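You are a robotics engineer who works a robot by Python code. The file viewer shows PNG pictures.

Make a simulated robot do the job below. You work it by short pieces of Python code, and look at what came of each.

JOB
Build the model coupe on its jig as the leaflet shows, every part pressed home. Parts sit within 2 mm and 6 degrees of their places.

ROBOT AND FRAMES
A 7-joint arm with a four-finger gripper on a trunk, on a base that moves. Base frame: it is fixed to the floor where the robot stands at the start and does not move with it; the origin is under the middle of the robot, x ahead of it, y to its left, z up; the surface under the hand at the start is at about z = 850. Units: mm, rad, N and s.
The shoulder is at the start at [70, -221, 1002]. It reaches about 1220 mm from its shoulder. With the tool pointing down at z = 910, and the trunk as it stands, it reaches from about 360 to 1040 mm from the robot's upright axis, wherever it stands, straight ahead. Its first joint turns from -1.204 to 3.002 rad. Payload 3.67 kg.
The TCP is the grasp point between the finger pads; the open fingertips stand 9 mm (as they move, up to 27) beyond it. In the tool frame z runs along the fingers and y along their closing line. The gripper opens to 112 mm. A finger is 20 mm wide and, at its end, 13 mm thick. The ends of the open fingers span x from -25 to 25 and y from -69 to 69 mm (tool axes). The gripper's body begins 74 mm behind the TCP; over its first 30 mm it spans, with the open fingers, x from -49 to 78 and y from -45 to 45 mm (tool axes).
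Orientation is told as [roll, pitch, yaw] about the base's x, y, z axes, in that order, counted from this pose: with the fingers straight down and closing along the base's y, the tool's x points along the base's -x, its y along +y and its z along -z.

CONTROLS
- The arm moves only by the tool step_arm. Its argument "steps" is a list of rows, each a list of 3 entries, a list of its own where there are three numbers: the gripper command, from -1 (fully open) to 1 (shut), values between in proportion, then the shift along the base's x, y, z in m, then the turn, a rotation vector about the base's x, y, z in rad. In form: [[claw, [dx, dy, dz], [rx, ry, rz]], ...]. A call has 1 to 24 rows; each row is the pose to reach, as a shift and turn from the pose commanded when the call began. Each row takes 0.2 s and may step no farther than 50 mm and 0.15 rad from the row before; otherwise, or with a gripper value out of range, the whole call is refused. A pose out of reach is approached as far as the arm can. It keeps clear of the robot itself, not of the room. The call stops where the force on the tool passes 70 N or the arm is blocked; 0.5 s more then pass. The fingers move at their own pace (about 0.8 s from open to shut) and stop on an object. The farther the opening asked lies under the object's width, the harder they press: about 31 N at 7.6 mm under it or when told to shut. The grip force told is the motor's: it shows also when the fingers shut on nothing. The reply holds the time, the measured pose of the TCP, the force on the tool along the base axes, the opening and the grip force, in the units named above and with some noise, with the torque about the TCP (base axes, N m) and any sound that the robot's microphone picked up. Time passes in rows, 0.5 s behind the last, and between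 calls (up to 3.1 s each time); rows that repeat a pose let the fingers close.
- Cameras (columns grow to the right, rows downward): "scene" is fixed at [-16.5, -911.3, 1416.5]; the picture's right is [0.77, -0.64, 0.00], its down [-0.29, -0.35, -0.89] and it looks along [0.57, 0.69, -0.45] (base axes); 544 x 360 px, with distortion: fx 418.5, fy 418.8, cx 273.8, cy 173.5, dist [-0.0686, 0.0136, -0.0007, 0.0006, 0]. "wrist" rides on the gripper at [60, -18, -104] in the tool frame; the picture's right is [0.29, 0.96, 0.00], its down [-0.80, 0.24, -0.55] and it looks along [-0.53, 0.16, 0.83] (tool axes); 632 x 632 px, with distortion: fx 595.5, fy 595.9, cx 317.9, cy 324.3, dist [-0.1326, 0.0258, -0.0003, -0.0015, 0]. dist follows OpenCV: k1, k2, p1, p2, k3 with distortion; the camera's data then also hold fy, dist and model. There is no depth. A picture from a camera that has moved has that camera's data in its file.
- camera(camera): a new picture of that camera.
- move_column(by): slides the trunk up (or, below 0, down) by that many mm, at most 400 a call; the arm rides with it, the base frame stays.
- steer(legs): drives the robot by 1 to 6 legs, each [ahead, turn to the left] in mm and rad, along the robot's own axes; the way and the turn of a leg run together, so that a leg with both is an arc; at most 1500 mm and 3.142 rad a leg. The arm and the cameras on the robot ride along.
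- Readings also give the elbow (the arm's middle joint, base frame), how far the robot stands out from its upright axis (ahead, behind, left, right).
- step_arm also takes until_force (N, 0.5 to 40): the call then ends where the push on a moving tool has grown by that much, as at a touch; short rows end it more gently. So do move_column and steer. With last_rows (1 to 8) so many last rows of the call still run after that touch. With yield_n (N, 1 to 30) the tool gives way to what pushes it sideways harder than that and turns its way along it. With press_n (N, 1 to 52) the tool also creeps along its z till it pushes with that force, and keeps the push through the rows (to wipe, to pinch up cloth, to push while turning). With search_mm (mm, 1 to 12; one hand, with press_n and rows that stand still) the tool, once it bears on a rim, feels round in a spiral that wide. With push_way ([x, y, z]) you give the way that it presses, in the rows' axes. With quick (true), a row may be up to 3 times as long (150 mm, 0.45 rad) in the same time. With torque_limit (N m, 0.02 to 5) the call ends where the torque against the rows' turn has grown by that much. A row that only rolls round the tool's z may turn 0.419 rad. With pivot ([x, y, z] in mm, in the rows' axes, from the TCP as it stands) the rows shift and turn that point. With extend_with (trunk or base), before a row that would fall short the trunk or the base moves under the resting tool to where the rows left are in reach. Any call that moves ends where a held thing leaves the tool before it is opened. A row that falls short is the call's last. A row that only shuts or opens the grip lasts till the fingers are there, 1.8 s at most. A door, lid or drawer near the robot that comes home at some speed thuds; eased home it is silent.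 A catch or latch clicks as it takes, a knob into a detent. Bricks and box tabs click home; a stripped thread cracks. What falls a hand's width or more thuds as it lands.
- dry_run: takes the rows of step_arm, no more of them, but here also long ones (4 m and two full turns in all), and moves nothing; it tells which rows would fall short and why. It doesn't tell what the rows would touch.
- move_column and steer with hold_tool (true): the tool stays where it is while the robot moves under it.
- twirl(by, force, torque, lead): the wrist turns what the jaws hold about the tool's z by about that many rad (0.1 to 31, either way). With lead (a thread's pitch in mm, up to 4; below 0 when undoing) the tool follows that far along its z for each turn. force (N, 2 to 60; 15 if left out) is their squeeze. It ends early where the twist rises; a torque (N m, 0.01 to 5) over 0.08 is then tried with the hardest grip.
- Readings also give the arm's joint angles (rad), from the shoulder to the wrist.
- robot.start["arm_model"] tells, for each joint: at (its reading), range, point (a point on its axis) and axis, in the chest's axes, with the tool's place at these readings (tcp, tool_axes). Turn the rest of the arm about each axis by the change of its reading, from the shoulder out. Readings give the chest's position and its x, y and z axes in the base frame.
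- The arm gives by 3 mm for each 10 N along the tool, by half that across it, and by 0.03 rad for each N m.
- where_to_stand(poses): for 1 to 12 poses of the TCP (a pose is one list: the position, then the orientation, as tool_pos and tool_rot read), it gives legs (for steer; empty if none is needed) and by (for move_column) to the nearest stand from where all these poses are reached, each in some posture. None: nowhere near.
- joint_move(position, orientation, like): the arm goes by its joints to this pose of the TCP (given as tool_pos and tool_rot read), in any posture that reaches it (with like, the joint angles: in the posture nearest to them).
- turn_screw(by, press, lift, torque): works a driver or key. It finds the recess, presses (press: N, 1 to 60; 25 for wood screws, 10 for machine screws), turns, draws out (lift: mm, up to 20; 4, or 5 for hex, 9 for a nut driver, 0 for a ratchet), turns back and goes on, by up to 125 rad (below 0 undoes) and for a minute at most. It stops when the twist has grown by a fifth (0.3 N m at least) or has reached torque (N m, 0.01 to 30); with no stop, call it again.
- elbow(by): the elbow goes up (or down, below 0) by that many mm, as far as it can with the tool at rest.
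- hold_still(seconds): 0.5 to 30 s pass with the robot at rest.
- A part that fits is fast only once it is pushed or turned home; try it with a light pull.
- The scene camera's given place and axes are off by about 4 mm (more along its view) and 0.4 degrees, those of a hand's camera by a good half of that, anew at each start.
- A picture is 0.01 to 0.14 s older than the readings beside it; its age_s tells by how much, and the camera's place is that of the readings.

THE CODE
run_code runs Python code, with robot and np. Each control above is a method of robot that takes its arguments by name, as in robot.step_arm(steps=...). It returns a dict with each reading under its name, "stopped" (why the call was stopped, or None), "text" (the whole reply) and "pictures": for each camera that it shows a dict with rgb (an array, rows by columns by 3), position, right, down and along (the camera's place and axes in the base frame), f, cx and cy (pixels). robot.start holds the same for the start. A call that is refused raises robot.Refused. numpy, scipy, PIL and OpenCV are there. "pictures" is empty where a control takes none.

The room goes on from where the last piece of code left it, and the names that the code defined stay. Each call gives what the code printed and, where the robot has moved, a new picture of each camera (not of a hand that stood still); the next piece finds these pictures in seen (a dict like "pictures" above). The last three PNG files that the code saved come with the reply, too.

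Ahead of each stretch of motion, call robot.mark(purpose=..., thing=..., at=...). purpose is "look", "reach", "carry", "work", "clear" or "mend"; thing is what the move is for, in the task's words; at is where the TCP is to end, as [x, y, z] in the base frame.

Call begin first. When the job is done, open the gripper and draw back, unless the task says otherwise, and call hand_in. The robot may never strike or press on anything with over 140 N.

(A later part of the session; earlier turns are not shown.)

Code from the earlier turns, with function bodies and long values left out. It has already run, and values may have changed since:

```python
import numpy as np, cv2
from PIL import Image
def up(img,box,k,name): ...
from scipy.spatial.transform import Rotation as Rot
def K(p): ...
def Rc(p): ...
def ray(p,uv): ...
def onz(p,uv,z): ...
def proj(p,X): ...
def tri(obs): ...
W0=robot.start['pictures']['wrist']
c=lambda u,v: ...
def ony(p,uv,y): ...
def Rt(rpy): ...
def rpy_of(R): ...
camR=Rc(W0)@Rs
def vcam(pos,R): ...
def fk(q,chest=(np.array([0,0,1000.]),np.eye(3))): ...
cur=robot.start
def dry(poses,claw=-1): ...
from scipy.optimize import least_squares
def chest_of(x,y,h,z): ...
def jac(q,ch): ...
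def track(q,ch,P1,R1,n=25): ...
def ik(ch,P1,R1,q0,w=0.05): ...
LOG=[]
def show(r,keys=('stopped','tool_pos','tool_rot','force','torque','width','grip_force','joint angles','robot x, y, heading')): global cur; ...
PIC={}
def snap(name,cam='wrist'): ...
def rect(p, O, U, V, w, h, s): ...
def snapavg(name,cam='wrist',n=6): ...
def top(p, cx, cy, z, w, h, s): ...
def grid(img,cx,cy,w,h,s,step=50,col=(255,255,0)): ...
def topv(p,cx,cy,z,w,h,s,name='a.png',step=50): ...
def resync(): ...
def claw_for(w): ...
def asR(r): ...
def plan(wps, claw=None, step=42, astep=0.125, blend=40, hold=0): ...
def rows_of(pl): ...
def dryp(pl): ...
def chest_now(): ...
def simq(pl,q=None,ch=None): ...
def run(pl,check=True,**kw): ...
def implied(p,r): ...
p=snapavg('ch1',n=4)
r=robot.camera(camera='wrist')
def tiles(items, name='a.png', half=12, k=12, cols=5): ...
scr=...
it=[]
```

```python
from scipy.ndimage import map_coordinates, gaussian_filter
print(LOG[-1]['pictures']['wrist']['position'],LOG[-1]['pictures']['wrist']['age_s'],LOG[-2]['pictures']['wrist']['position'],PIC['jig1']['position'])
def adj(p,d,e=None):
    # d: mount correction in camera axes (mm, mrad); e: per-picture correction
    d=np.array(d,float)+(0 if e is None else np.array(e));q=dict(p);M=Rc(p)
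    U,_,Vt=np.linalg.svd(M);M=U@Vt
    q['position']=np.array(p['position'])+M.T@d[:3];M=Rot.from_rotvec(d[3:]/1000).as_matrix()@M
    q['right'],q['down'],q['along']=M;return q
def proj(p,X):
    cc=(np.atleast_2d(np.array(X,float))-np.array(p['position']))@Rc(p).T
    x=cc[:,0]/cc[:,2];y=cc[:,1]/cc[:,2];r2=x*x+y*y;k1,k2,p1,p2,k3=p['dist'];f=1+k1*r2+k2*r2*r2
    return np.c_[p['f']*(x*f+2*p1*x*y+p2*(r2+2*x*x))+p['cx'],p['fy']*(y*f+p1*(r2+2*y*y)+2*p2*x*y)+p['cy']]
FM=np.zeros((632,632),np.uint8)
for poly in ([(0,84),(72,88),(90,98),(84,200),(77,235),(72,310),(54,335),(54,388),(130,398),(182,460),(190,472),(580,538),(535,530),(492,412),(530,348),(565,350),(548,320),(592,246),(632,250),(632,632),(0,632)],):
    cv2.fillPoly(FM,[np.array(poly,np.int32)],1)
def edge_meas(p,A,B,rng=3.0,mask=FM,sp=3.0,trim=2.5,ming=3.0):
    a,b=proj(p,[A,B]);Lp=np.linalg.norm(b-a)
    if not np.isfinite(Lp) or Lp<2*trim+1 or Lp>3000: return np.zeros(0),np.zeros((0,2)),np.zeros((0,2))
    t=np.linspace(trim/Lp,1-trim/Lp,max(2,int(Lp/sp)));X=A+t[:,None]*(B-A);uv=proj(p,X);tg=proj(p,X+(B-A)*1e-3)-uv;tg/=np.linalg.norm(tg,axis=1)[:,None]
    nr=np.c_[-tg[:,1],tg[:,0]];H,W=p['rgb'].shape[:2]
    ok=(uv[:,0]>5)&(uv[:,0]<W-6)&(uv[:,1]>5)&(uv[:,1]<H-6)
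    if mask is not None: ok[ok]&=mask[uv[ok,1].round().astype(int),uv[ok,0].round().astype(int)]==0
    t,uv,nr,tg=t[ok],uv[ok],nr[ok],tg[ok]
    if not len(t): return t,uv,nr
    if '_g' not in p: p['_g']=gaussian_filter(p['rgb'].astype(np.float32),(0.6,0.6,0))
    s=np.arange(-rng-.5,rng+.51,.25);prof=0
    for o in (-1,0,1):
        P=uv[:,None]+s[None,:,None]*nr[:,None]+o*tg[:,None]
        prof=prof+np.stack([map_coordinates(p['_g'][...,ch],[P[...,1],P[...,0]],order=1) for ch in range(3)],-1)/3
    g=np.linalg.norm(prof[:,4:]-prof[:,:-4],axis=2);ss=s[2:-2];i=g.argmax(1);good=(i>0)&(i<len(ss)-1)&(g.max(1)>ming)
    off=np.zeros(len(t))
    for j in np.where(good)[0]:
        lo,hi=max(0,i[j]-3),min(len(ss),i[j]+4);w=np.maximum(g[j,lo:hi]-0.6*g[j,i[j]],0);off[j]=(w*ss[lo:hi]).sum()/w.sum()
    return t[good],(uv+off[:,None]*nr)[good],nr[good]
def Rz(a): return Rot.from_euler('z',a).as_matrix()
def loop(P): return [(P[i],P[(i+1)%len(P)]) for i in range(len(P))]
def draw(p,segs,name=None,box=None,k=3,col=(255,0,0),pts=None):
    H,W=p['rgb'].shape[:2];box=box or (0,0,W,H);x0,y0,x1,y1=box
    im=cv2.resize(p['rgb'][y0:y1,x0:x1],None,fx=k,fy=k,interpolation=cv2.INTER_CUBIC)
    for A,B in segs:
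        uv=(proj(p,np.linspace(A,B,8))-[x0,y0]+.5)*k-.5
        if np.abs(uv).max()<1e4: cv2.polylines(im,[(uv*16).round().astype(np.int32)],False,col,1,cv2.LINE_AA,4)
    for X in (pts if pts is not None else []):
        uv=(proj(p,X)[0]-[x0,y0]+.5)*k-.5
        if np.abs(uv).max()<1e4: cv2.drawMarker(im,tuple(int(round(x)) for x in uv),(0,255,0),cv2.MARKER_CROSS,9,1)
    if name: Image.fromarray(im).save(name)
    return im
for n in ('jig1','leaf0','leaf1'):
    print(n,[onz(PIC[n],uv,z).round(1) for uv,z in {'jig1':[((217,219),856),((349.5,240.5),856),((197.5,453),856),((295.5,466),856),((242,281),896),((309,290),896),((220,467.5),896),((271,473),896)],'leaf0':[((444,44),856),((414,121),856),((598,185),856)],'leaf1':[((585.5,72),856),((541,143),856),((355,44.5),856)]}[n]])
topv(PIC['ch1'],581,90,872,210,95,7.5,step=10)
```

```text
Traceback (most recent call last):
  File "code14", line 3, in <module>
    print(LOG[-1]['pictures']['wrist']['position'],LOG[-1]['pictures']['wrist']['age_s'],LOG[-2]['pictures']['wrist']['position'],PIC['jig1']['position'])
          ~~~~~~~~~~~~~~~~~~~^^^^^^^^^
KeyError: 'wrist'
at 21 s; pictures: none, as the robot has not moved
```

```python
def adj(p,d,e=None):
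    d=np.array(d,float)+(0 if e is None else np.array(e));q=dict(p);M=Rc(p)
    U,_,Vt=np.linalg.svd(M);M=U@Vt
    q['position']=np.array(p['position'])+M.T@d[:3];M=Rot.from_rotvec(d[3:]/1000).as_matrix()@M
    q['right'],q['down'],q['along']=M;return q
def proj(p,X):
    cc=(np.atleast_2d(np.array(X,float))-np.array(p['position']))@Rc(p).T
    x=cc[:,0]/cc[:,2];y=cc[:,1]/cc[:,2];r2=x*x+y*y;k1,k2,p1,p2,k3=p['dist'];f=1+k1*r2+k2*r2*r2
    return np.c_[p['f']*(x*f+2*p1*x*y+p2*(r2+2*x*x))+p['cx'],p['fy']*(y*f+p1*(r2+2*y*y)+2*p2*x*y)+p['cy']]
FM=np.zeros((632,632),np.uint8)
cv2.fillPoly(FM,[np.array([(0,84),(72,88),(90,98),(84,200),(77,235),(72,310),(54,335),(54,388),(130,398),(182,460),(190,472),(580,538),(535,530),(492,412),(530,348),(565,350),(548,320),(592,246),(632,250),(632,632),(0,632)],np.int32)],1)
def prep(p):
    if '_g' not in p: p['_g']=gaussian_filter(p['rgb'].astype(np.float32),(0.6,0.6,0))
    return p
def edge_meas(p,A,B,rng=3.0,mask=FM,sp=3.0,trim=2.0,ming=3.0):
    a,b=proj(p,[A,B]);Lp=np.linalg.norm(b-a)
    if not np.isfinite(Lp) or Lp<2*trim+.5 or Lp>3000: return np.zeros(0),np.zeros((0,2)),np.zeros((0,2))
    t=np.linspace(trim/Lp,1-trim/Lp,max(2,int(Lp/sp))) if trim>0 else np.array([.5])
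    X=A+t[:,None]*(B-A);uv=proj(p,X);tg=proj(p,X+(B-A)*1e-3)-uv;tg/=np.linalg.norm(tg,axis=1)[:,None]
    nr=np.c_[-tg[:,1],tg[:,0]];H,W=p['rgb'].shape[:2]
    ok=(uv[:,0]>5)&(uv[:,0]<W-6)&(uv[:,1]>5)&(uv[:,1]<H-6)
    if mask is not None: ok[ok]&=mask[uv[ok,1].round().astype(int),uv[ok,0].round().astype(int)]==0
    t,uv,nr,tg=t[ok],uv[ok],nr[ok],tg[ok]
    if not len(t): return t,uv,nr
    prep(p)
    s=np.arange(-rng-.5,rng+.51,.25);prof=0
    for o in (-1,0,1):
        P=uv[:,None]+s[None,:,None]*nr[:,None]+o*tg[:,None]
        prof=prof+np.stack([map_coordinates(p['_g'][...,ch],[P[...,1],P[...,0]],order=1) for ch in range(3)],-1)/3
    g=np.linalg.norm(prof[:,4:]-prof[:,:-4],axis=2);ss=s[2:-2];i=g.argmax(1);good=(i>0)&(i<len(ss)-1)&(g.max(1)>ming)
    off=np.zeros(len(t))
    for j in np.where(good)[0]:
        lo,hi=max(0,i[j]-3),min(len(ss),i[j]+4);w=np.maximum(g[j,lo:hi]-0.6*g[j,i[j]],0);off[j]=(w*ss[lo:hi]).sum()/w.sum()
    return t[good],(uv+off[:,None]*nr)[good],nr[good]
def Rz(a): return Rot.from_euler('z',a).as_matrix()
def loop(P): return [(P[i],P[(i+1)%len(P)]) for i in range(len(P))]
def draw(p,segs,name=None,box=None,k=3,col=(255,0,0),pts=None):
    H,W=p['rgb'].shape[:2];box=box or (0,0,W,H);x0,y0,x1,y1=box
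    im=cv2.resize(p['rgb'][y0:y1,x0:x1],None,fx=k,fy=k,interpolation=cv2.INTER_CUBIC)
    for A,B in segs:
        uv=(proj(p,np.linspace(A,B,8))-[x0,y0]+.5)*k-.5
        if np.abs(uv).max()<1e4: cv2.polylines(im,[(uv*16).round().astype(np.int32)],False,col,1,cv2.LINE_AA,4)
    for X in (pts if pts is not None else []):
        uv=(proj(p,X)[0]-[x0,y0]+.5)*k-.5
        if np.abs(uv).max()<1e4: cv2.drawMarker(im,tuple(int(round(x)) for x in uv),(0,255,0),cv2.MARKER_CROSS,9,1)
    if name: Image.fromarray(im).save(name)
    return im
for n in ('jig1','leaf0','leaf1'):
    print(n,[onz(PIC[n],uv,z).round(1) for uv,z in {'jig1':[((217,219),856),((349.5,240.5),856),((197.5,453),856),((295.5,466),856),((242,281),896),((309,290),896),((220,467.5),896),((271,473),896)],'leaf0':[((444,44),856),((414,121),856),((598,185),856)],'leaf1':[((585.5,72),856),((541,143),856),((355,44.5),856)]}[n]])
topv(PIC['ch1'],581,90,872,210,95,7.5,step=10)
up(PIC['jig1']['rgb'],(220,0,420,100),6,'b.png')
```

```text
jig1 [array([ 539.5, -114.3,  856. ]), array([ 627.5, -113.6,  856. ]), array([ 539.7, -352.4,  856. ]), array([ 628.9, -351.3,  856. ]), array([ 562.9, -132. ,  896. ]), array([ 604.7, -130.6,  896. ]), array([ 563.3, -316.7,  896. ]), array([ 605. , -314.6,  896. ])]
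leaf0 [array([ 538. , -349.8,  856. ]), array([ 623.8, -350.7,  856. ]), array([ 624.8, -111.8,  856. ])]
leaf1 [array([ 536.4, -113.7,  856. ]), array([ 624.8, -112.1,  856. ]), array([ 625.6, -350.4,  856. ])]
at 21 s; pictures: a.png, b.png
```

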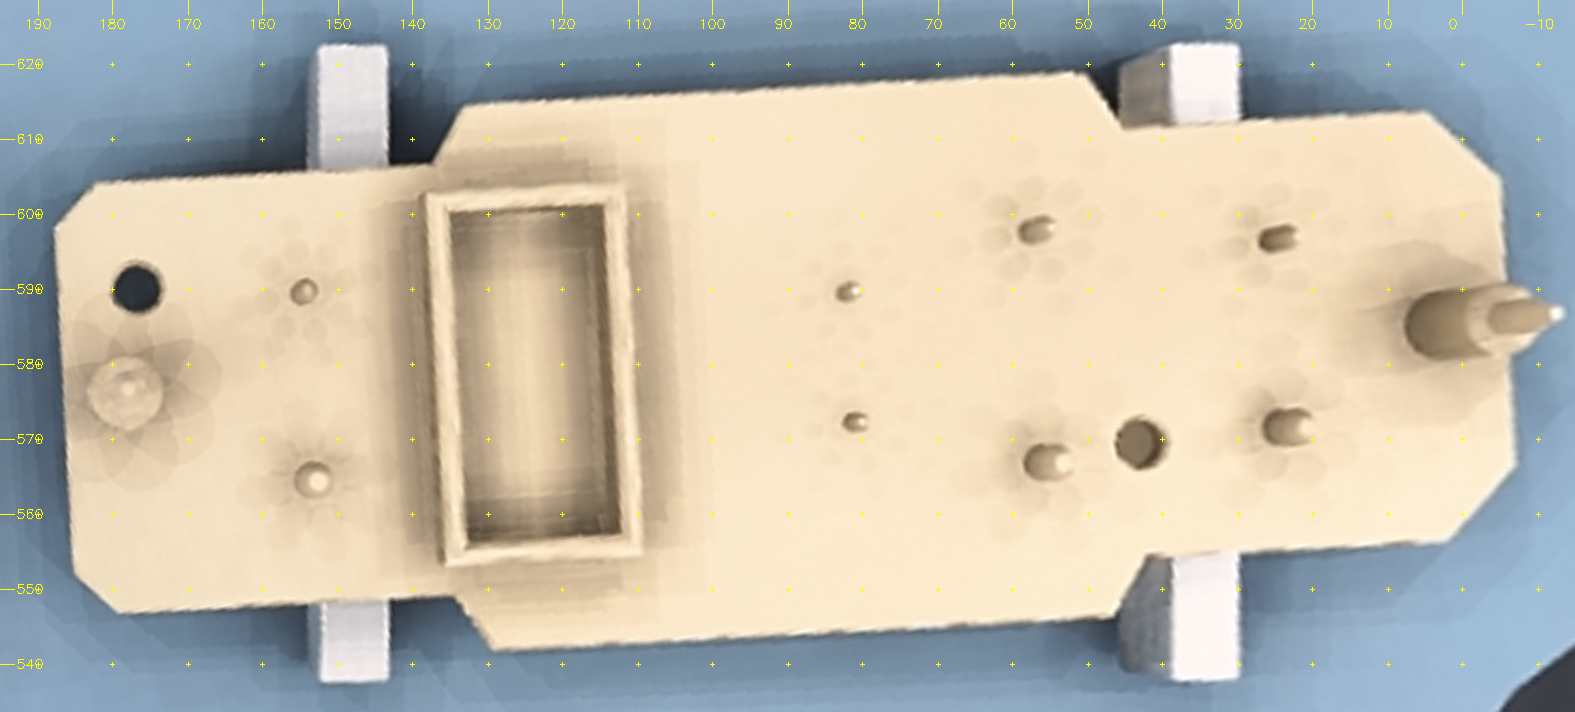

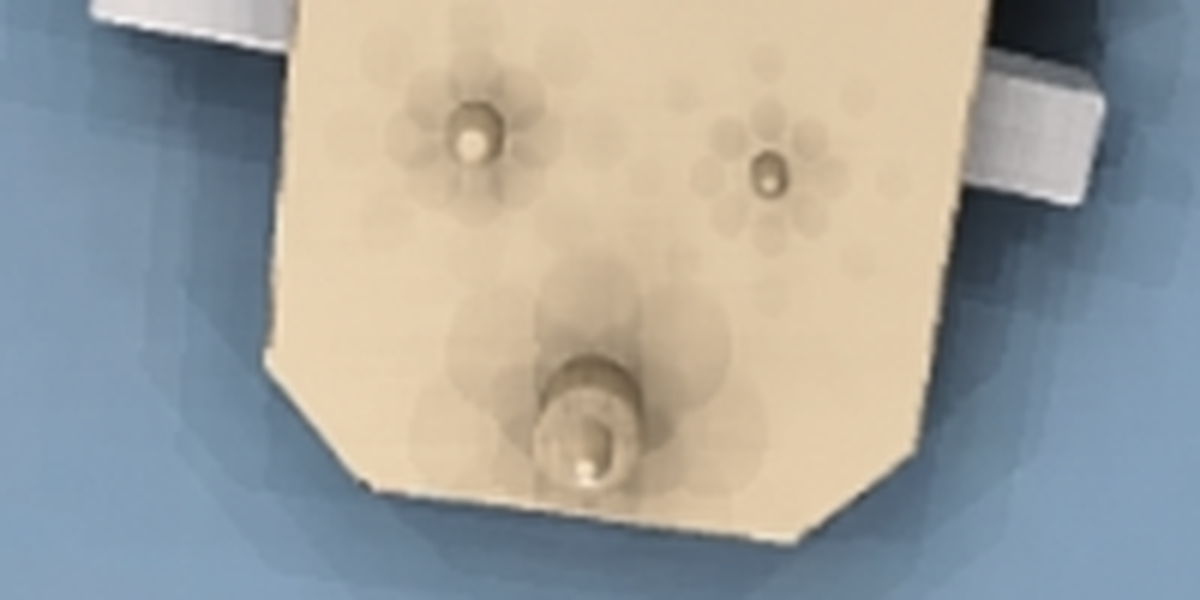

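```python
PAR={};SIG={};P0={}
def par(n,v,s): PAR[n]=np.atleast_1d(np.array(v,float));SIG[n]=np.broadcast_to(np.array(s,float),PAR[n].shape).copy();P0[n]=PAR[n].copy()
par('mount',np.zeros(6),[1.3,1.3,1.8,3,3,3])
def cam(n,P=None):
    P=P or PAR;return adj(prep(PIC[n]),P['mount'],P.get('e_'+n))
def addview(n): par('e_'+n,np.zeros(6),[.35,.35,.35,1,1,1])
def place(pose,X):
    X=np.array(X,float);return np.array(pose[:3])+X@Rz(pose[3]).T
par('jig',[582.5,-231.5,896,-np.pi/2],[20,20,10,.1])     # origin: middle of the block's top; X = front
par('jigs',[93,21,119,44,-40],[10,5,10,5,10])
def jig_segs(P):
    a,b,A,B,h=P['jigs'];f=lambda X:place(P['jig'],X)
    return loop(f([[a,b,0],[a,-b,0],[-a,-b,0],[-a,b,0]]))+loop(f([[A,B,h],[A,-B,h],[-A,-B,h],[-A,B,h]]))
px=np.array([(55,228),(97,183),(433,164),(465,104),(1087,72),(1123,127),(1425,111),(1500,177),(1516,464),(1448,540),(1146,555),(1116,615),(492,650),(456,595),(119,612),(74,571)])
Wp=np.c_[628.5-px[:,1]/7.5,195-px[:,0]/7.5,np.full(16,872.)]
c0=np.array([580.3,90.2,872]);y0=-np.pi/2+np.radians(3.0)
Lc=(Wp-c0)@Rz(y0);print(Lc[:,:2].T)
half=(Lc[:8,:2]+Lc[:7:-1,:2]*[1,-1])/2;print(half.T)
par('ch0',[*c0,y0],[20,20,10,.1])
par('chs',[96.5,half[0,1],half[1,0],28.7,half[2,0],half[3,0],36.3,half[4,0],half[5,0],half[6,0],half[7,1]],3)
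def ch_outline(P):
    L,y0_,x1,w1,x2,x3,w2,x4,x5,x6,y7=P['chs']
    h=np.array([(-L,y0_),(x1,w1),(x2,w1),(x3,w2),(x4,w2),(x5,w1),(x6,w1),(L,y7)])
    o=np.vstack([h,h[::-1]*[1,-1]]);return np.c_[o,np.zeros(16)]
def ch_segs(key): return lambda P: loop(place(P[key],ch_outline(P)))
EDGES=[]   # (view, segs function, indices)
PTS=[]     # (view, point function, uv, sigma)
for n in ('W0','leaf0','leaf1','jig1','ch1'): addview(n)
EDGES+=[('W0',jig_segs,[0,1,3,4,5,7]),('leaf0',jig_segs,range(8)),('leaf1',jig_segs,range(8)),('jig1',jig_segs,[0,1,2,3,5,6,7]),('ch1',ch_segs('ch0'),range(16)),('jig1',ch_segs('ch0'),[5,6,7,8,9])]
for k_,X in scr.items(): par('s'+k_,X,20)
for n,k_,uv in [('W0','C',(539.9,132.6)),('W0','D',(491.9,233.25)),('leaf0','A',(625.5,120.3)),('leaf0','B',(595.2,177.05)),('leaf0','C',(448.3,54.3)),('leaf0','D',(423.6,118.35)),('leaf1','A',(575.9,75.4)),('leaf1','B',(538.8,133.8)),('leaf1','D',(366.1,41.2)),('jig1','A',(227.0,233.75)),('jig1','B',(333.3,250.9)),('jig1','C',(207.1,448.9)),('jig1','D',(286.3,460.0))]:
    PTS.append((n,(lambda k:lambda P:P['s'+k])(k_),np.array(uv),0.4))
def solve(free=None,rngs=(4,3,2),edges=None,pts=None,verbose=True,extra=None):
    edges=EDGES if edges is None else edges;pts=PTS if pts is None else pts
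    free=list(PAR) if free is None else free
    for rng in rngs:
        M=[]
        for e in edges:
            n,fn,idx=e[:3];mask=e[3] if len(e)>3 else FM
            p=cam(n);S=fn(PAR);I=[];T=[];U=[];N=[];Wt=[]
            for i in (range(len(S)) if idx is None else idx):
                t,uv,nr=edge_meas(p,S[i][0],S[i][1],rng,mask,trim=e[4] if len(e)>4 else 2.0)
                if len(t): I+=[i]*len(t);T.append(t);U.append(uv);N.append(nr);Wt+=[1/(0.3*np.sqrt(max(1,len(t)/3)))]*len(t)
            if I: M.append((n,fn,np.array(I),np.concatenate(T),np.vstack(U),np.vstack(N),np.array(Wt)))
        sizes=np.cumsum([0]+[len(PAR[k]) for k in free])
        def unpack(x):
            P=dict(PAR)
            for i,k in enumerate(free): P[k]=P0[k]+x[sizes[i]:sizes[i+1]]*SIG[k]
            return P
        def parts(P):
            C={n:cam(n,P) for n in set([m[0] for m in M]+[q[0] for q in pts])};out=[]
            for n,fn,I,T,U,N,Wt in M:
                S=np.array(fn(P));X=S[I,0]+T[:,None]*(S[I,1]-S[I,0]);out.append(((proj(C[n],X)-U)*N).sum(1))
            return out,[proj(C[n],fn(P))[0]-uv for n,fn,uv,s in pts]
        def f(x):
            P=unpack(x);o,q=parts(P);res=[x]
            for m,r_ in zip(M,o): res.append(np.sign(r_)*np.sqrt(2*0.25*(np.sqrt(1+r_**2/0.25)-1))*m[6])
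            res+=[r_/pp[3] for r_,pp in zip(q,pts)]
            if extra: res.append(np.atleast_1d(extra(P)))
            return np.concatenate(res)
        x0=np.concatenate([(PAR[k]-P0[k])/SIG[k] for k in free]);s_=least_squares(f,x0,method='lm' ,max_nfev=3000);PAR.update(unpack(s_.x))
    cov=np.linalg.inv(s_.jac.T@s_.jac);sd=np.sqrt(np.diag(cov))
    if verbose:
        o,q=parts(PAR)
        print('edges',[(m[0],len(r_),round(float(np.median(np.abs(r_))),2)) for m,r_ in zip(M,o)])
        if q: print('pts',[(pp[0],np.round(r_,1).tolist()) for r_,pp in zip(q,pts)] if verbose==2 else round(float(np.sqrt(np.mean(np.square(q)))),2))
        for i,k in enumerate(free):
            if verbose==2 or not k.startswith('e_'): print(k,np.round(PAR[k],4 if len(PAR[k])==4 else 2).tolist(),'+-',np.round(sd[sizes[i]:sizes[i+1]]*SIG[k],3).tolist())
solve(verbose=2)
a=draw(cam('jig1'),jig_segs(PAR)+ch_segs('ch0')(PAR),box=(180,0,420,490),k=3);b=draw(cam('ch1'),ch_segs('ch0')(PAR),box=(170,0,420,490),k=3)
Image.fromarray(np.hstack([a,b])).save('a.png')
```

```text
[[-96.4  -90.5  -45.62 -40.94  42.1   46.51  86.83  96.36  96.48  86.9   46.58  42.17 -41.16 -45.57 -90.56 -96.27]
 [ 22.88  28.58  28.76  36.53  36.45  28.87  28.9   19.58 -18.74 -28.39 -28.28 -36.06 -36.36 -28.79 -28.7  -22.93]]
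[[-96.33 -90.53 -45.6  -41.05  42.13  46.55  86.87  96.42]
 [ 22.9   28.64  28.77  36.44  36.25  28.57  28.64  19.16]]
edges [('W0', 159, 0.4), ('leaf0', 302, 0.22), ('leaf1', 292, 0.12), ('jig1', 330, 0.17), ('ch1', 338, 0.12), ('jig1', 46, 0.39)]
pts [('W0', [-0.0, -0.2]), ('W0', [0.1, -0.4]), ('leaf0', [0.0, -0.5]), ('leaf0', [0.1, -0.1]), ('leaf0', [0.2, -0.0]), ('leaf0', [0.4, 0.1]), ('leaf1', [-0.1, 0.6]), ('leaf1', [-0.0, -0.1]), ('leaf1', [-0.3, 0.2]), ('jig1', [-0.1, 0.0]), ('jig1', [0.2, 0.0]), ('jig1', [0.3, 0.1]), ('jig1', [0.2, 0.2])]
mount [-1.8, -1.59, -1.42, -2.25, 1.69, 0.48] +- [0.926, 1.046, 1.434, 1.319, 1.428, 1.684]
jig [579.6148, -234.2983, 888.1309, -1.5674] +- [0.644, 0.595, 1.748, 0.002]
jigs [95.99, 21.71, 119.79, 44.71, -35.2] +- [0.213, 0.079, 0.262, 0.127, 0.283]
ch0 [578.0946, 91.8199, 870.3816, -1.5162] +- [0.809, 0.969, 2.531, 0.002]
chs [97.15, 23.26, -91.24, 29.04, -46.12, -41.22, 36.73, 42.17, 46.9, 87.93, 19.24] +- [0.514, 0.207, 0.513, 0.162, 0.277, 0.256, 0.211, 0.308, 0.329, 0.522, 0.301]
e_W0 [-0.07, 0.07, -0.29, -1.47, -0.26, -0.55] +- [0.32, 0.326, 0.329, 0.882, 0.869, 0.941]
e_leaf0 [-0.2, 0.04, 0.13, 0.16, 0.49, 0.19] +- [0.321, 0.326, 0.33, 0.71, 0.688, 0.82]
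e_leaf1 [0.14, -0.07, 0.16, 0.13, -0.35, -0.29] +- [0.325, 0.329, 0.327, 0.766, 0.74, 0.831]
e_jig1 [-0.3, -0.17, 0.24, 1.08, 1.03, 0.48] +- [0.311, 0.338, 0.316, 0.899, 0.855, 0.842]
e_ch1 [0.3, 0.02, -0.3, -0.15, -0.73, 0.22] +- [0.317, 0.344, 0.333, 0.966, 0.902, 0.987]
sA [543.06, -123.6, 853.36] +- [0.746, 0.733, 1.854]
sB [615.35, -123.3, 852.85] +- [0.616, 0.662, 1.874]
sC [544.18, -345.17, 853.85] +- [0.795, 0.717, 1.855]
sD [616.02, -345.12, 853.74] +- [0.685, 0.638, 1.866]
at 21 s; pictures: a.png
```

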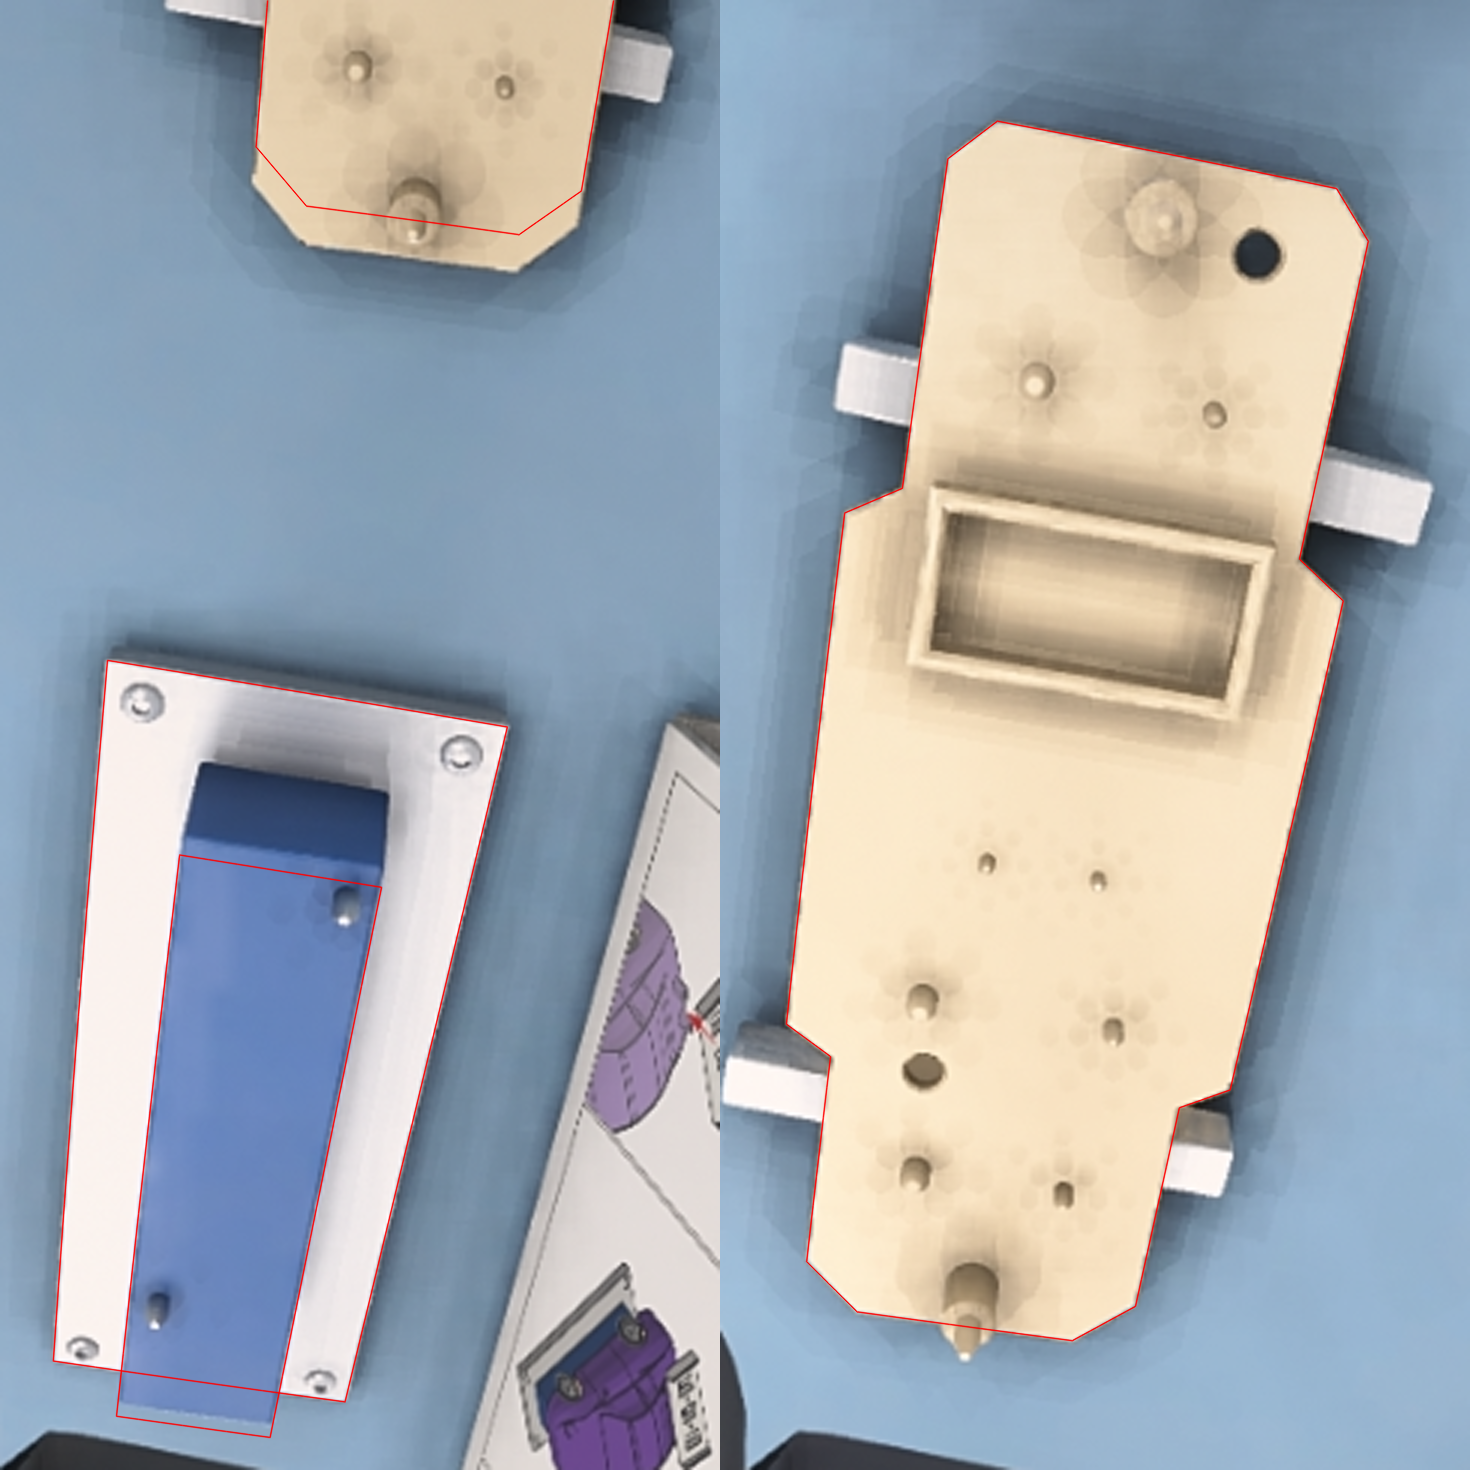

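```python
tmp=[('jig1',lambda P:place(P['ch0'],ch_outline(P))[7],np.array([352.3,90.3]),.4),('jig1',lambda P:place(P['ch0'],ch_outline(P))[8],np.array([282,81.2]),.4),
     ('jig1',lambda P:jig_segs(P)[2][0],np.array([241.3,278.7]),.6),('jig1',lambda P:jig_segs(P)[3][0],np.array([306.7,289]),.6),
     ('ch1',lambda P:place(P['ch0'],ch_outline(P))[7],np.array([287.3,446.3]),.4),('ch1',lambda P:place(P['ch0'],ch_outline(P))[8],np.array([215.3,436.8]),.4),
     ('ch1',lambda P:place(P['ch0'],ch_outline(P))[0],np.array([372.7,62.3]),.4),('ch1',lambda P:place(P['ch0'],ch_outline(P))[15],np.array([262,40.2]),.4)]
solve(rngs=(2,),edges=[(n,f,[i for i in idx if i>3]) for n,f,idx in EDGES[:4]]+[EDGES[4]],pts=PTS+tmp,verbose=False)
solve(rngs=(3,2,2),verbose=2)
a=draw(cam('jig1'),jig_segs(PAR)+ch_segs('ch0')(PAR),box=(180,0,420,490),k=3);b=draw(cam('leaf0'),jig_segs(PAR),box=(392,0,632,245),k=3);c_=draw(cam('W0'),jig_segs(PAR),box=(392,60,632,305),k=3)
Image.fromarray(np.hstack([a,np.vstack([b,c_])])).save('a.png')
```

```text
edges [('W0', 144, 0.36), ('leaf0', 303, 0.25), ('leaf1', 304, 0.1), ('jig1', 344, 0.22), ('ch1', 343, 0.11), ('jig1', 82, 0.13)]
pts [('W0', [0.2, -0.2]), ('W0', [0.3, -0.4]), ('leaf0', [-0.2, -0.5]), ('leaf0', [0.0, -0.2]), ('leaf0', [-0.2, -0.1]), ('leaf0', [0.0, -0.1]), ('leaf1', [-0.0, 0.7]), ('leaf1', [0.2, -0.1]), ('leaf1', [-0.4, 0.3]), ('jig1', [-0.2, 0.0]), ('jig1', [0.2, 0.1]), ('jig1', [0.4, 0.1]), ('jig1', [0.4, 0.2])]
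mount [-1.1, 0.84, -1.08, -3.6, 1.96, 0.31] +- [0.926, 1.062, 1.461, 1.421, 1.45, 1.705]
jig [580.6667, -234.3331, 890.9442, -1.5677] +- [0.646, 0.601, 1.746, 0.002]
jigs [102.83, 21.6, 119.48, 44.5, -35.34] +- [0.236, 0.082, 0.265, 0.129, 0.326]
ch0 [579.6998, 85.1554, 859.7245, -1.5165] +- [0.805, 0.983, 2.578, 0.002]
chs [101.43, 24.27, -95.31, 30.24, -48.23, -43.06, 38.32, 43.93, 48.9, 91.37, 20.1] +- [0.536, 0.215, 0.535, 0.167, 0.291, 0.27, 0.218, 0.315, 0.336, 0.504, 0.205]
e_W0 [-0.12, -0.04, -0.22, -1.55, -0.24, -0.5] +- [0.321, 0.326, 0.33, 0.884, 0.875, 0.938]
e_leaf0 [-0.02, 0.16, 0.09, 0.39, 0.25, 0.08] +- [0.321, 0.327, 0.333, 0.718, 0.69, 0.821]
e_leaf1 [0.12, -0.0, 0.07, 0.07, 0.03, -0.21] +- [0.325, 0.33, 0.329, 0.774, 0.745, 0.831]
e_jig1 [-0.18, -0.32, -0.01, -0.07, 0.55, 0.34] +- [0.312, 0.338, 0.318, 0.923, 0.849, 0.839]
e_ch1 [0.12, 0.26, 0.03, 0.76, -0.37, 0.32] +- [0.318, 0.344, 0.332, 0.964, 0.896, 0.98]
sA [544.29, -123.35, 855.97] +- [0.75, 0.737, 1.856]
sB [616.29, -123.09, 855.41] +- [0.617, 0.665, 1.877]
sC [545.45, -344.35, 855.39] +- [0.798, 0.745, 1.874]
sD [617.09, -344.35, 855.29] +- [0.686, 0.659, 1.883]
at 21 s; pictures: a.png
```

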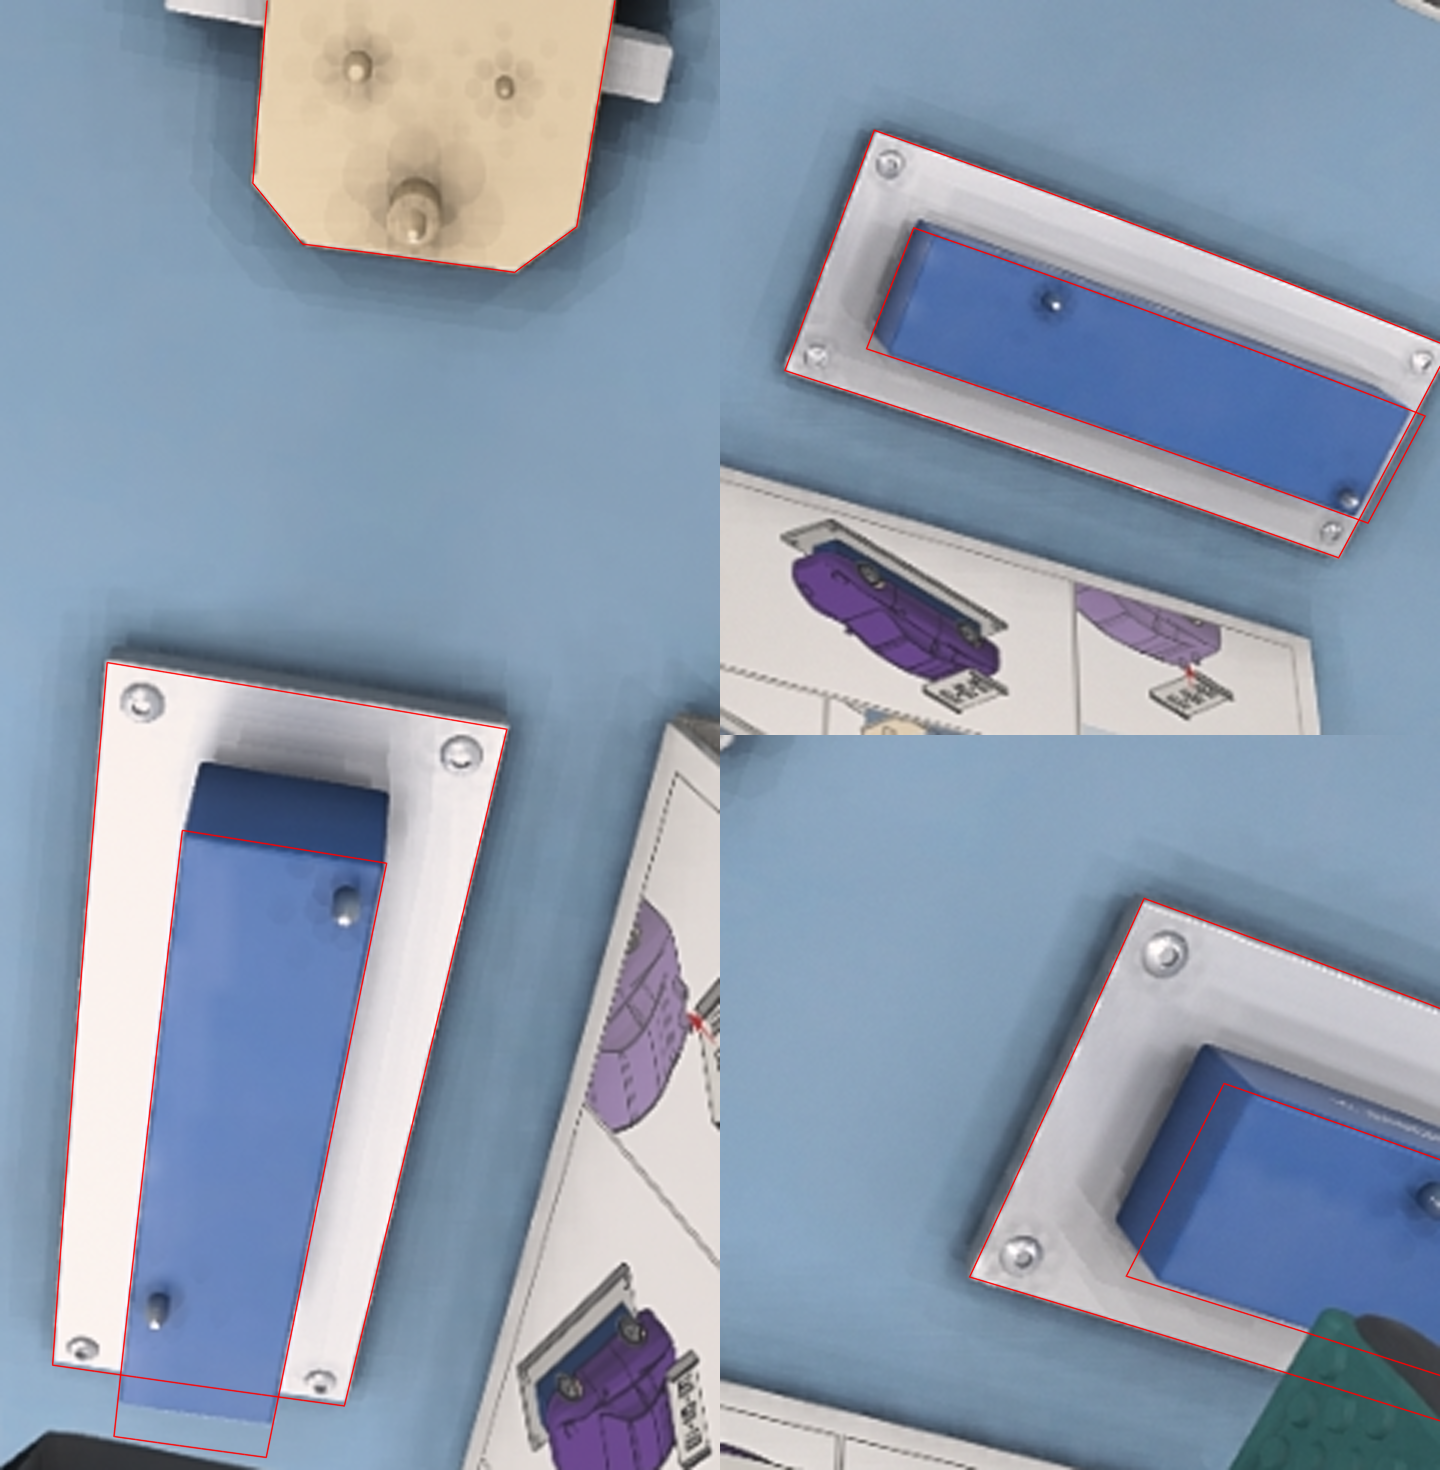

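```python
par('jigs',[93,21.5,119.5,44.5,-36,99],[10,5,10,5,10,10])
def jig_segs(P):
    a,b,A,B,h,a2=P['jigs'];f=lambda X:place(P['jig'],X)
    return loop(f([[a,b,0],[a,-b,0],[-a2,-b,0],[-a2,b,0]]))+loop(f([[A,B,h],[A,-B,h],[-A,-B,h],[-A,B,h]]))
EDGES[:4]=[(n,jig_segs,idx) for n,f,idx in EDGES[:4]]
tmp=[('jig1',lambda P:jig_segs(P)[2][0],np.array([241.7,278.7]),.4),('jig1',lambda P:jig_segs(P)[3][0],np.array([307.3,288.7]),.4),
     ('jig1',lambda P:jig_segs(P)[0][0],np.array([270.3,473.3]),.4),('jig1',lambda P:jig_segs(P)[1][0],np.array([220,467.5]),.4),
     ('W0',lambda P:jig_segs(P)[0][0],np.array([538.3,240.5]),.4),('W0',lambda P:jig_segs(P)[1][0],np.array([569.5,179]),.4)]
solve(rngs=(2,),edges=[(n,f,[i for i in idx if i>3]) for n,f,idx in EDGES[:4]]+EDGES[4:],pts=PTS+tmp,verbose=False)
solve(rngs=(3,2,2))
a=draw(cam('jig1'),jig_segs(PAR)+ch_segs('ch0')(PAR),box=(180,200,420,490),k=3);b=draw(cam('leaf0'),jig_segs(PAR),box=(392,40,632,185),k=3);c_=draw(cam('W0'),jig_segs(PAR),box=(392,120,632,265),k=3)
Image.fromarray(np.hstack([a,np.vstack([b,c_])])).save('a.png')
tiles([('r',PIC['jig1'],(294.5,301.5)),('f',PIC['jig1'],(232,436)),('r',PIC['leaf0'],(601,166)),('f',PIC['leaf0'],(502,100)),('r',PIC['leaf1'],(546,118)),('f',PIC['leaf1'],(449,29)),('hr',PIC['ch1'],(349,84.5)),('hf',PIC['ch1'],(237.5,356.5))],'b.png',half=11,k=16,cols=4)
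```

```text
edges [('W0', 159, 0.17), ('leaf0', 294, 0.09), ('leaf1', 297, 0.07), ('jig1', 365, 0.15), ('ch1', 342, 0.11), ('jig1', 82, 0.13)]
pts 0.18
mount [-1.14, 0.02, -2.23, -1.33, 1.45, 1.3] +- [0.926, 1.034, 1.413, 1.241, 1.425, 1.678]
jig [580.8672, -233.6197, 886.7786, -1.5663] +- [0.638, 0.586, 1.741, 0.002]
jigs [93.96, 21.9, 119.54, 44.66, -31.79, 98.39] +- [0.239, 0.073, 0.259, 0.124, 0.257, 0.222]
ch0 [579.5299, 86.0813, 861.577, -1.5154] +- [0.798, 0.965, 2.555, 0.002]
chs [101.14, 24.16, -95.04, 30.13, -48.15, -43.0, 38.18, 43.74, 48.71, 91.12, 20.03] +- [0.531, 0.214, 0.53, 0.165, 0.287, 0.266, 0.217, 0.313, 0.334, 0.499, 0.204]
sA [544.22, -123.02, 855.83] +- [0.739, 0.722, 1.844]
sB [616.36, -122.64, 855.39] +- [0.612, 0.652, 1.864]
sC [545.38, -344.24, 855.83] +- [0.788, 0.7, 1.835]
sD [617.18, -344.12, 855.78] +- [0.681, 0.623, 1.846]
at 21 s; pictures: a.png, b.png
```

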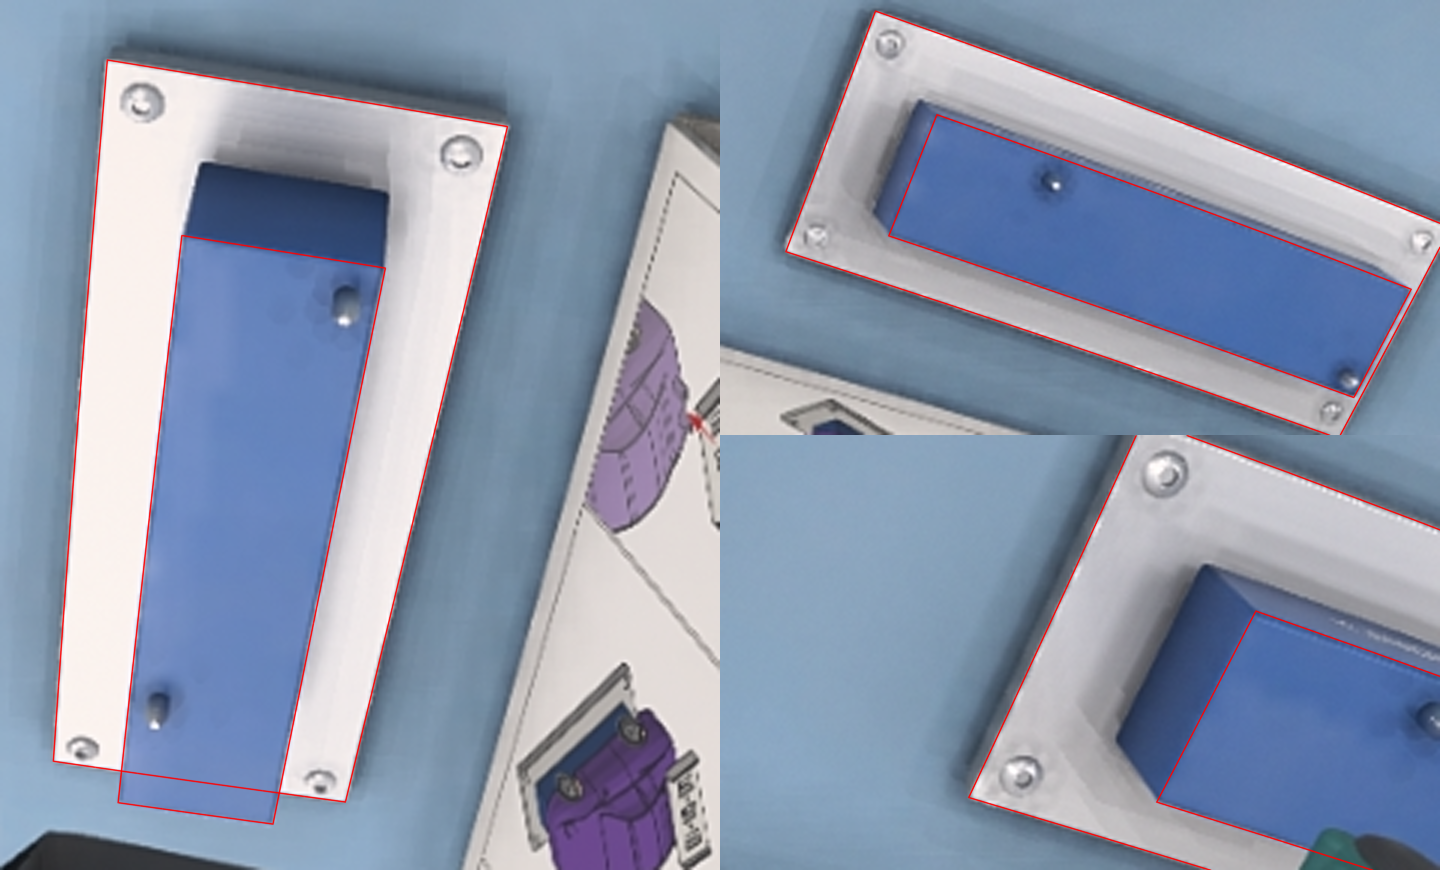

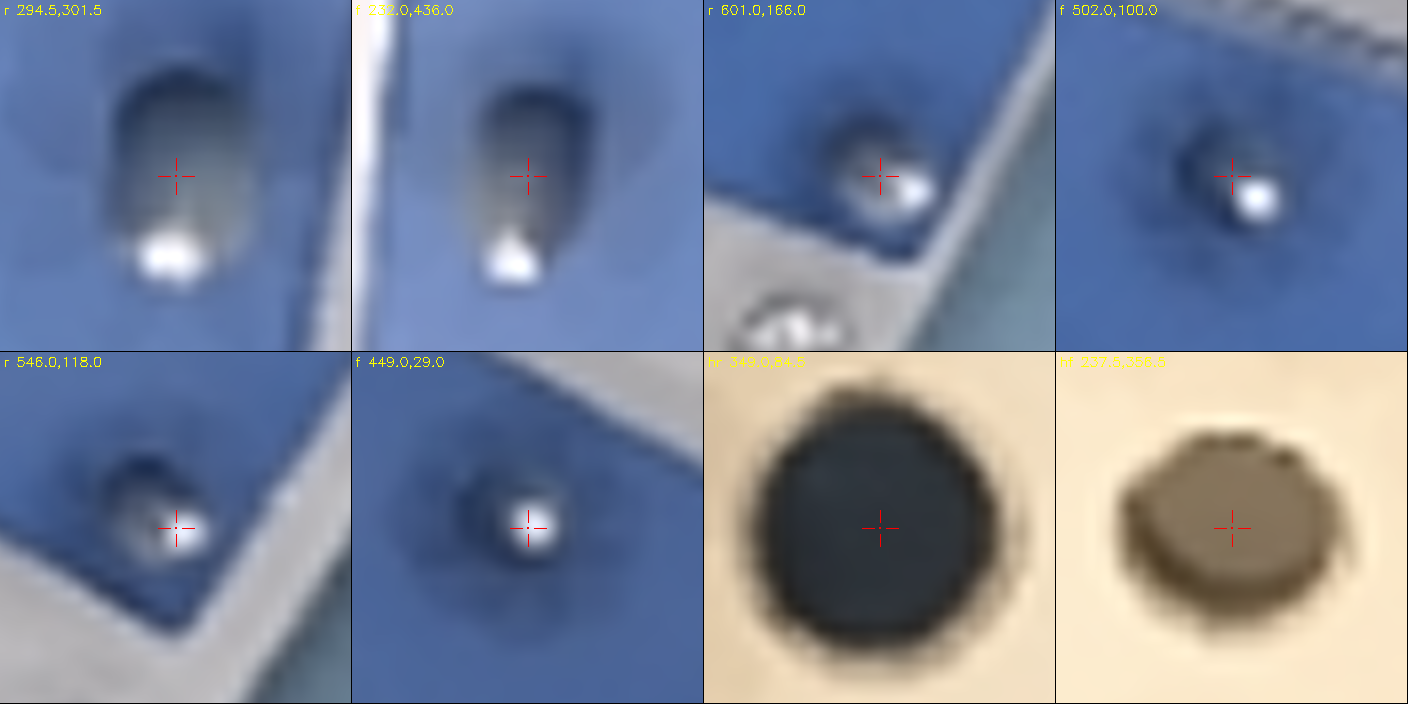

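```python
par('hole',[-90,14.5,50,-14.5],5); par('pinoff',[0,0,0,9.],[10,3,0.02,5])
def holes(P,z=0): return np.c_[P['hole'].reshape(2,2),[z,z]]
def pins_(P):
    o=P['pinoff'];return place(P['jig'],place([o[0],o[1],o[3],o[2]],holes(P)))
for n,i,uv in [('jig1',0,(294.25,306.6)),('jig1',1,(231.05,441.45)),('leaf0',0,(603.0,166.9)),('leaf0',1,(503.5,101.4)),('leaf1',0,(546.45,118.1)),('leaf1',1,(449.2,28.75))]:
    PTS.append((n,(lambda i:lambda P:pins_(P)[i])(i),np.array(uv),0.3))
for i,uv in enumerate([(349.2,84.7),(237.55,356.5)]):
    PTS.append(('ch1',(lambda i:lambda P:place(P['ch0'],holes(P))[i])(i),np.array(uv),0.3))
solve(rngs=(2,2))
print(pins_(PAR))
def ltop(p,pose,z,x0,x1,y0,y1,s,name=None,step=10):
    # view from above in a part's own frame: X to the right, Y up
    R=Rz(pose[3]);im=rect(p,place(pose,[x0,y1,z]),R[:,0],-R[:,1],x1-x0,y1-y0,s).copy()
    for x in np.arange(np.ceil(x0/step)*step,x1,step):
        u=int(round((x-x0)*s));cv2.putText(im,f'{x:g}',(u-8,12),0,0.4,(255,255,0),1)
        for y in np.arange(np.ceil(y0/step)*step,y1,step):
            v=int(round((y1-y)*s));cv2.drawMarker(im,(u,v),(255,0,0),cv2.MARKER_CROSS,5,1)
    for y in np.arange(np.ceil(y0/step)*step,y1,step): cv2.putText(im,f'{y:g}',(2,int(round((y1-y)*s))+4),0,0.4,(255,255,0),1)
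    if name: Image.fromarray(im).save(name)
    return im
_=ltop(cam('ch1'),PAR['ch0'],0,-105,115,-45,45,7,'a.png')
```

```text
edges [('W0', 159, 0.17), ('leaf0', 294, 0.09), ('leaf1', 297, 0.07), ('jig1', 365, 0.15), ('ch1', 341, 0.11), ('jig1', 82, 0.13)]
pts 0.15
mount [-1.31, 0.0, -3.03, -1.22, 1.35, 1.37] +- [0.906, 1.033, 1.256, 1.234, 1.401, 1.671]
jig [580.615, -233.4821, 886.7085, -1.5662] +- [0.607, 0.568, 1.74, 0.002]
jigs [94.1, 21.93, 119.72, 44.74, -31.87, 98.52] +- [0.211, 0.067, 0.219, 0.108, 0.25, 0.198]
ch0 [579.2329, 86.7119, 863.9424, -1.5153] +- [0.763, 0.82, 1.651, 0.002]
chs [100.58, 24.02, -94.51, 29.96, -47.89, -42.77, 37.96, 43.49, 48.42, 90.62, 19.92] +- [0.246, 0.176, 0.287, 0.084, 0.19, 0.187, 0.115, 0.225, 0.231, 0.269, 0.181]
sA [543.89, -122.73, 855.68] +- [0.695, 0.674, 1.84]
sB [616.16, -122.34, 855.24] +- [0.591, 0.594, 1.86]
sC [545.07, -344.28, 855.71] +- [0.751, 0.695, 1.832]
sD [617.0, -344.15, 855.66] +- [0.665, 0.618, 1.844]
hole [-89.536, 15.1258, 48.4474, -14.0734] +- [0.223, 0.141, 0.189, 0.16]
pinoff [-0.4253, -0.074, 0.0016, 9.6045] +- [0.212, 0.165, 0.002, 0.233]
[[ 595.11 -143.43  896.31]
 [ 566.76 -281.59  896.31]]
at 21 s; pictures: a.png
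```

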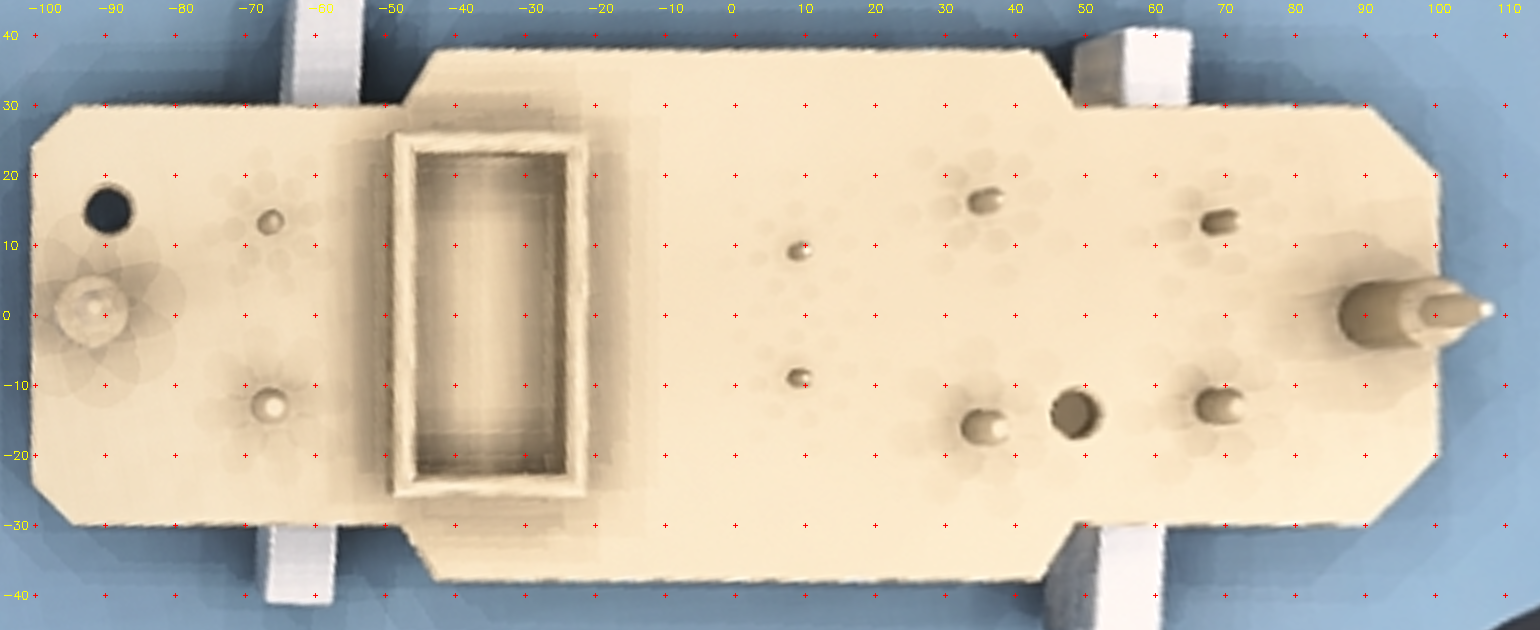

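```python
camp=np.array([60.3,-17.9,-104.9])
def toolpose(p):
    U,_,Vt=np.linalg.svd(Rc(p).T@camR);R=U@Vt;return np.array(p['position'])-R@camp,R
r=show(robot.hold_still(seconds=0.5))
p=snap('tmp');P_,R_=toolpose(p);print(P_,np.round(rpy_of(R_),4).tolist(),p['position'],PIC['ch1']['position'])
print(fk(cur['joint angles'],chest_now())[0],cur['chest position'])
print(np.abs(p['rgb'].astype(float)-PIC['ch1']['rgb']).mean(), cv2.phaseCorrelate(p['rgb'][20:460,150:430,0].astype(np.float32),PIC['ch1']['rgb'][20:460,150:430,0].astype(np.float32)))
```

```text
stopped: None; tool_pos: [581.8, 140.0, 1017.1]; tool_rot: [-0.004, 0.142, -1.622]; force: [0.0, 0.2, 0.1]; torque: [0.0, -0.02, 0.03]; width: 111.7; grip_force: 0.0; joint angles: [2.531, 0.202, -0.663, 2.428, 1.26, -0.386, 0.255]; robot x, y, heading: [-3.7, 325.7, 0.533]
  >> mean force: [0.2, -0.41, 0.0]
[ 579.87  140.56 1015.21] [-0.0032, 0.141, -1.6192] [ 564.5  186.3 1127.6] [ 564.5  186.4 1127.6]
[ 582.3   140.45 1017.21] [-0.8, 329.5, 1300.4]
5.601259146504299 ((-0.21813302869566087, 0.18113265127647082), 0.9989736449865647)
at 22 s; pictures: scene, wrist
```

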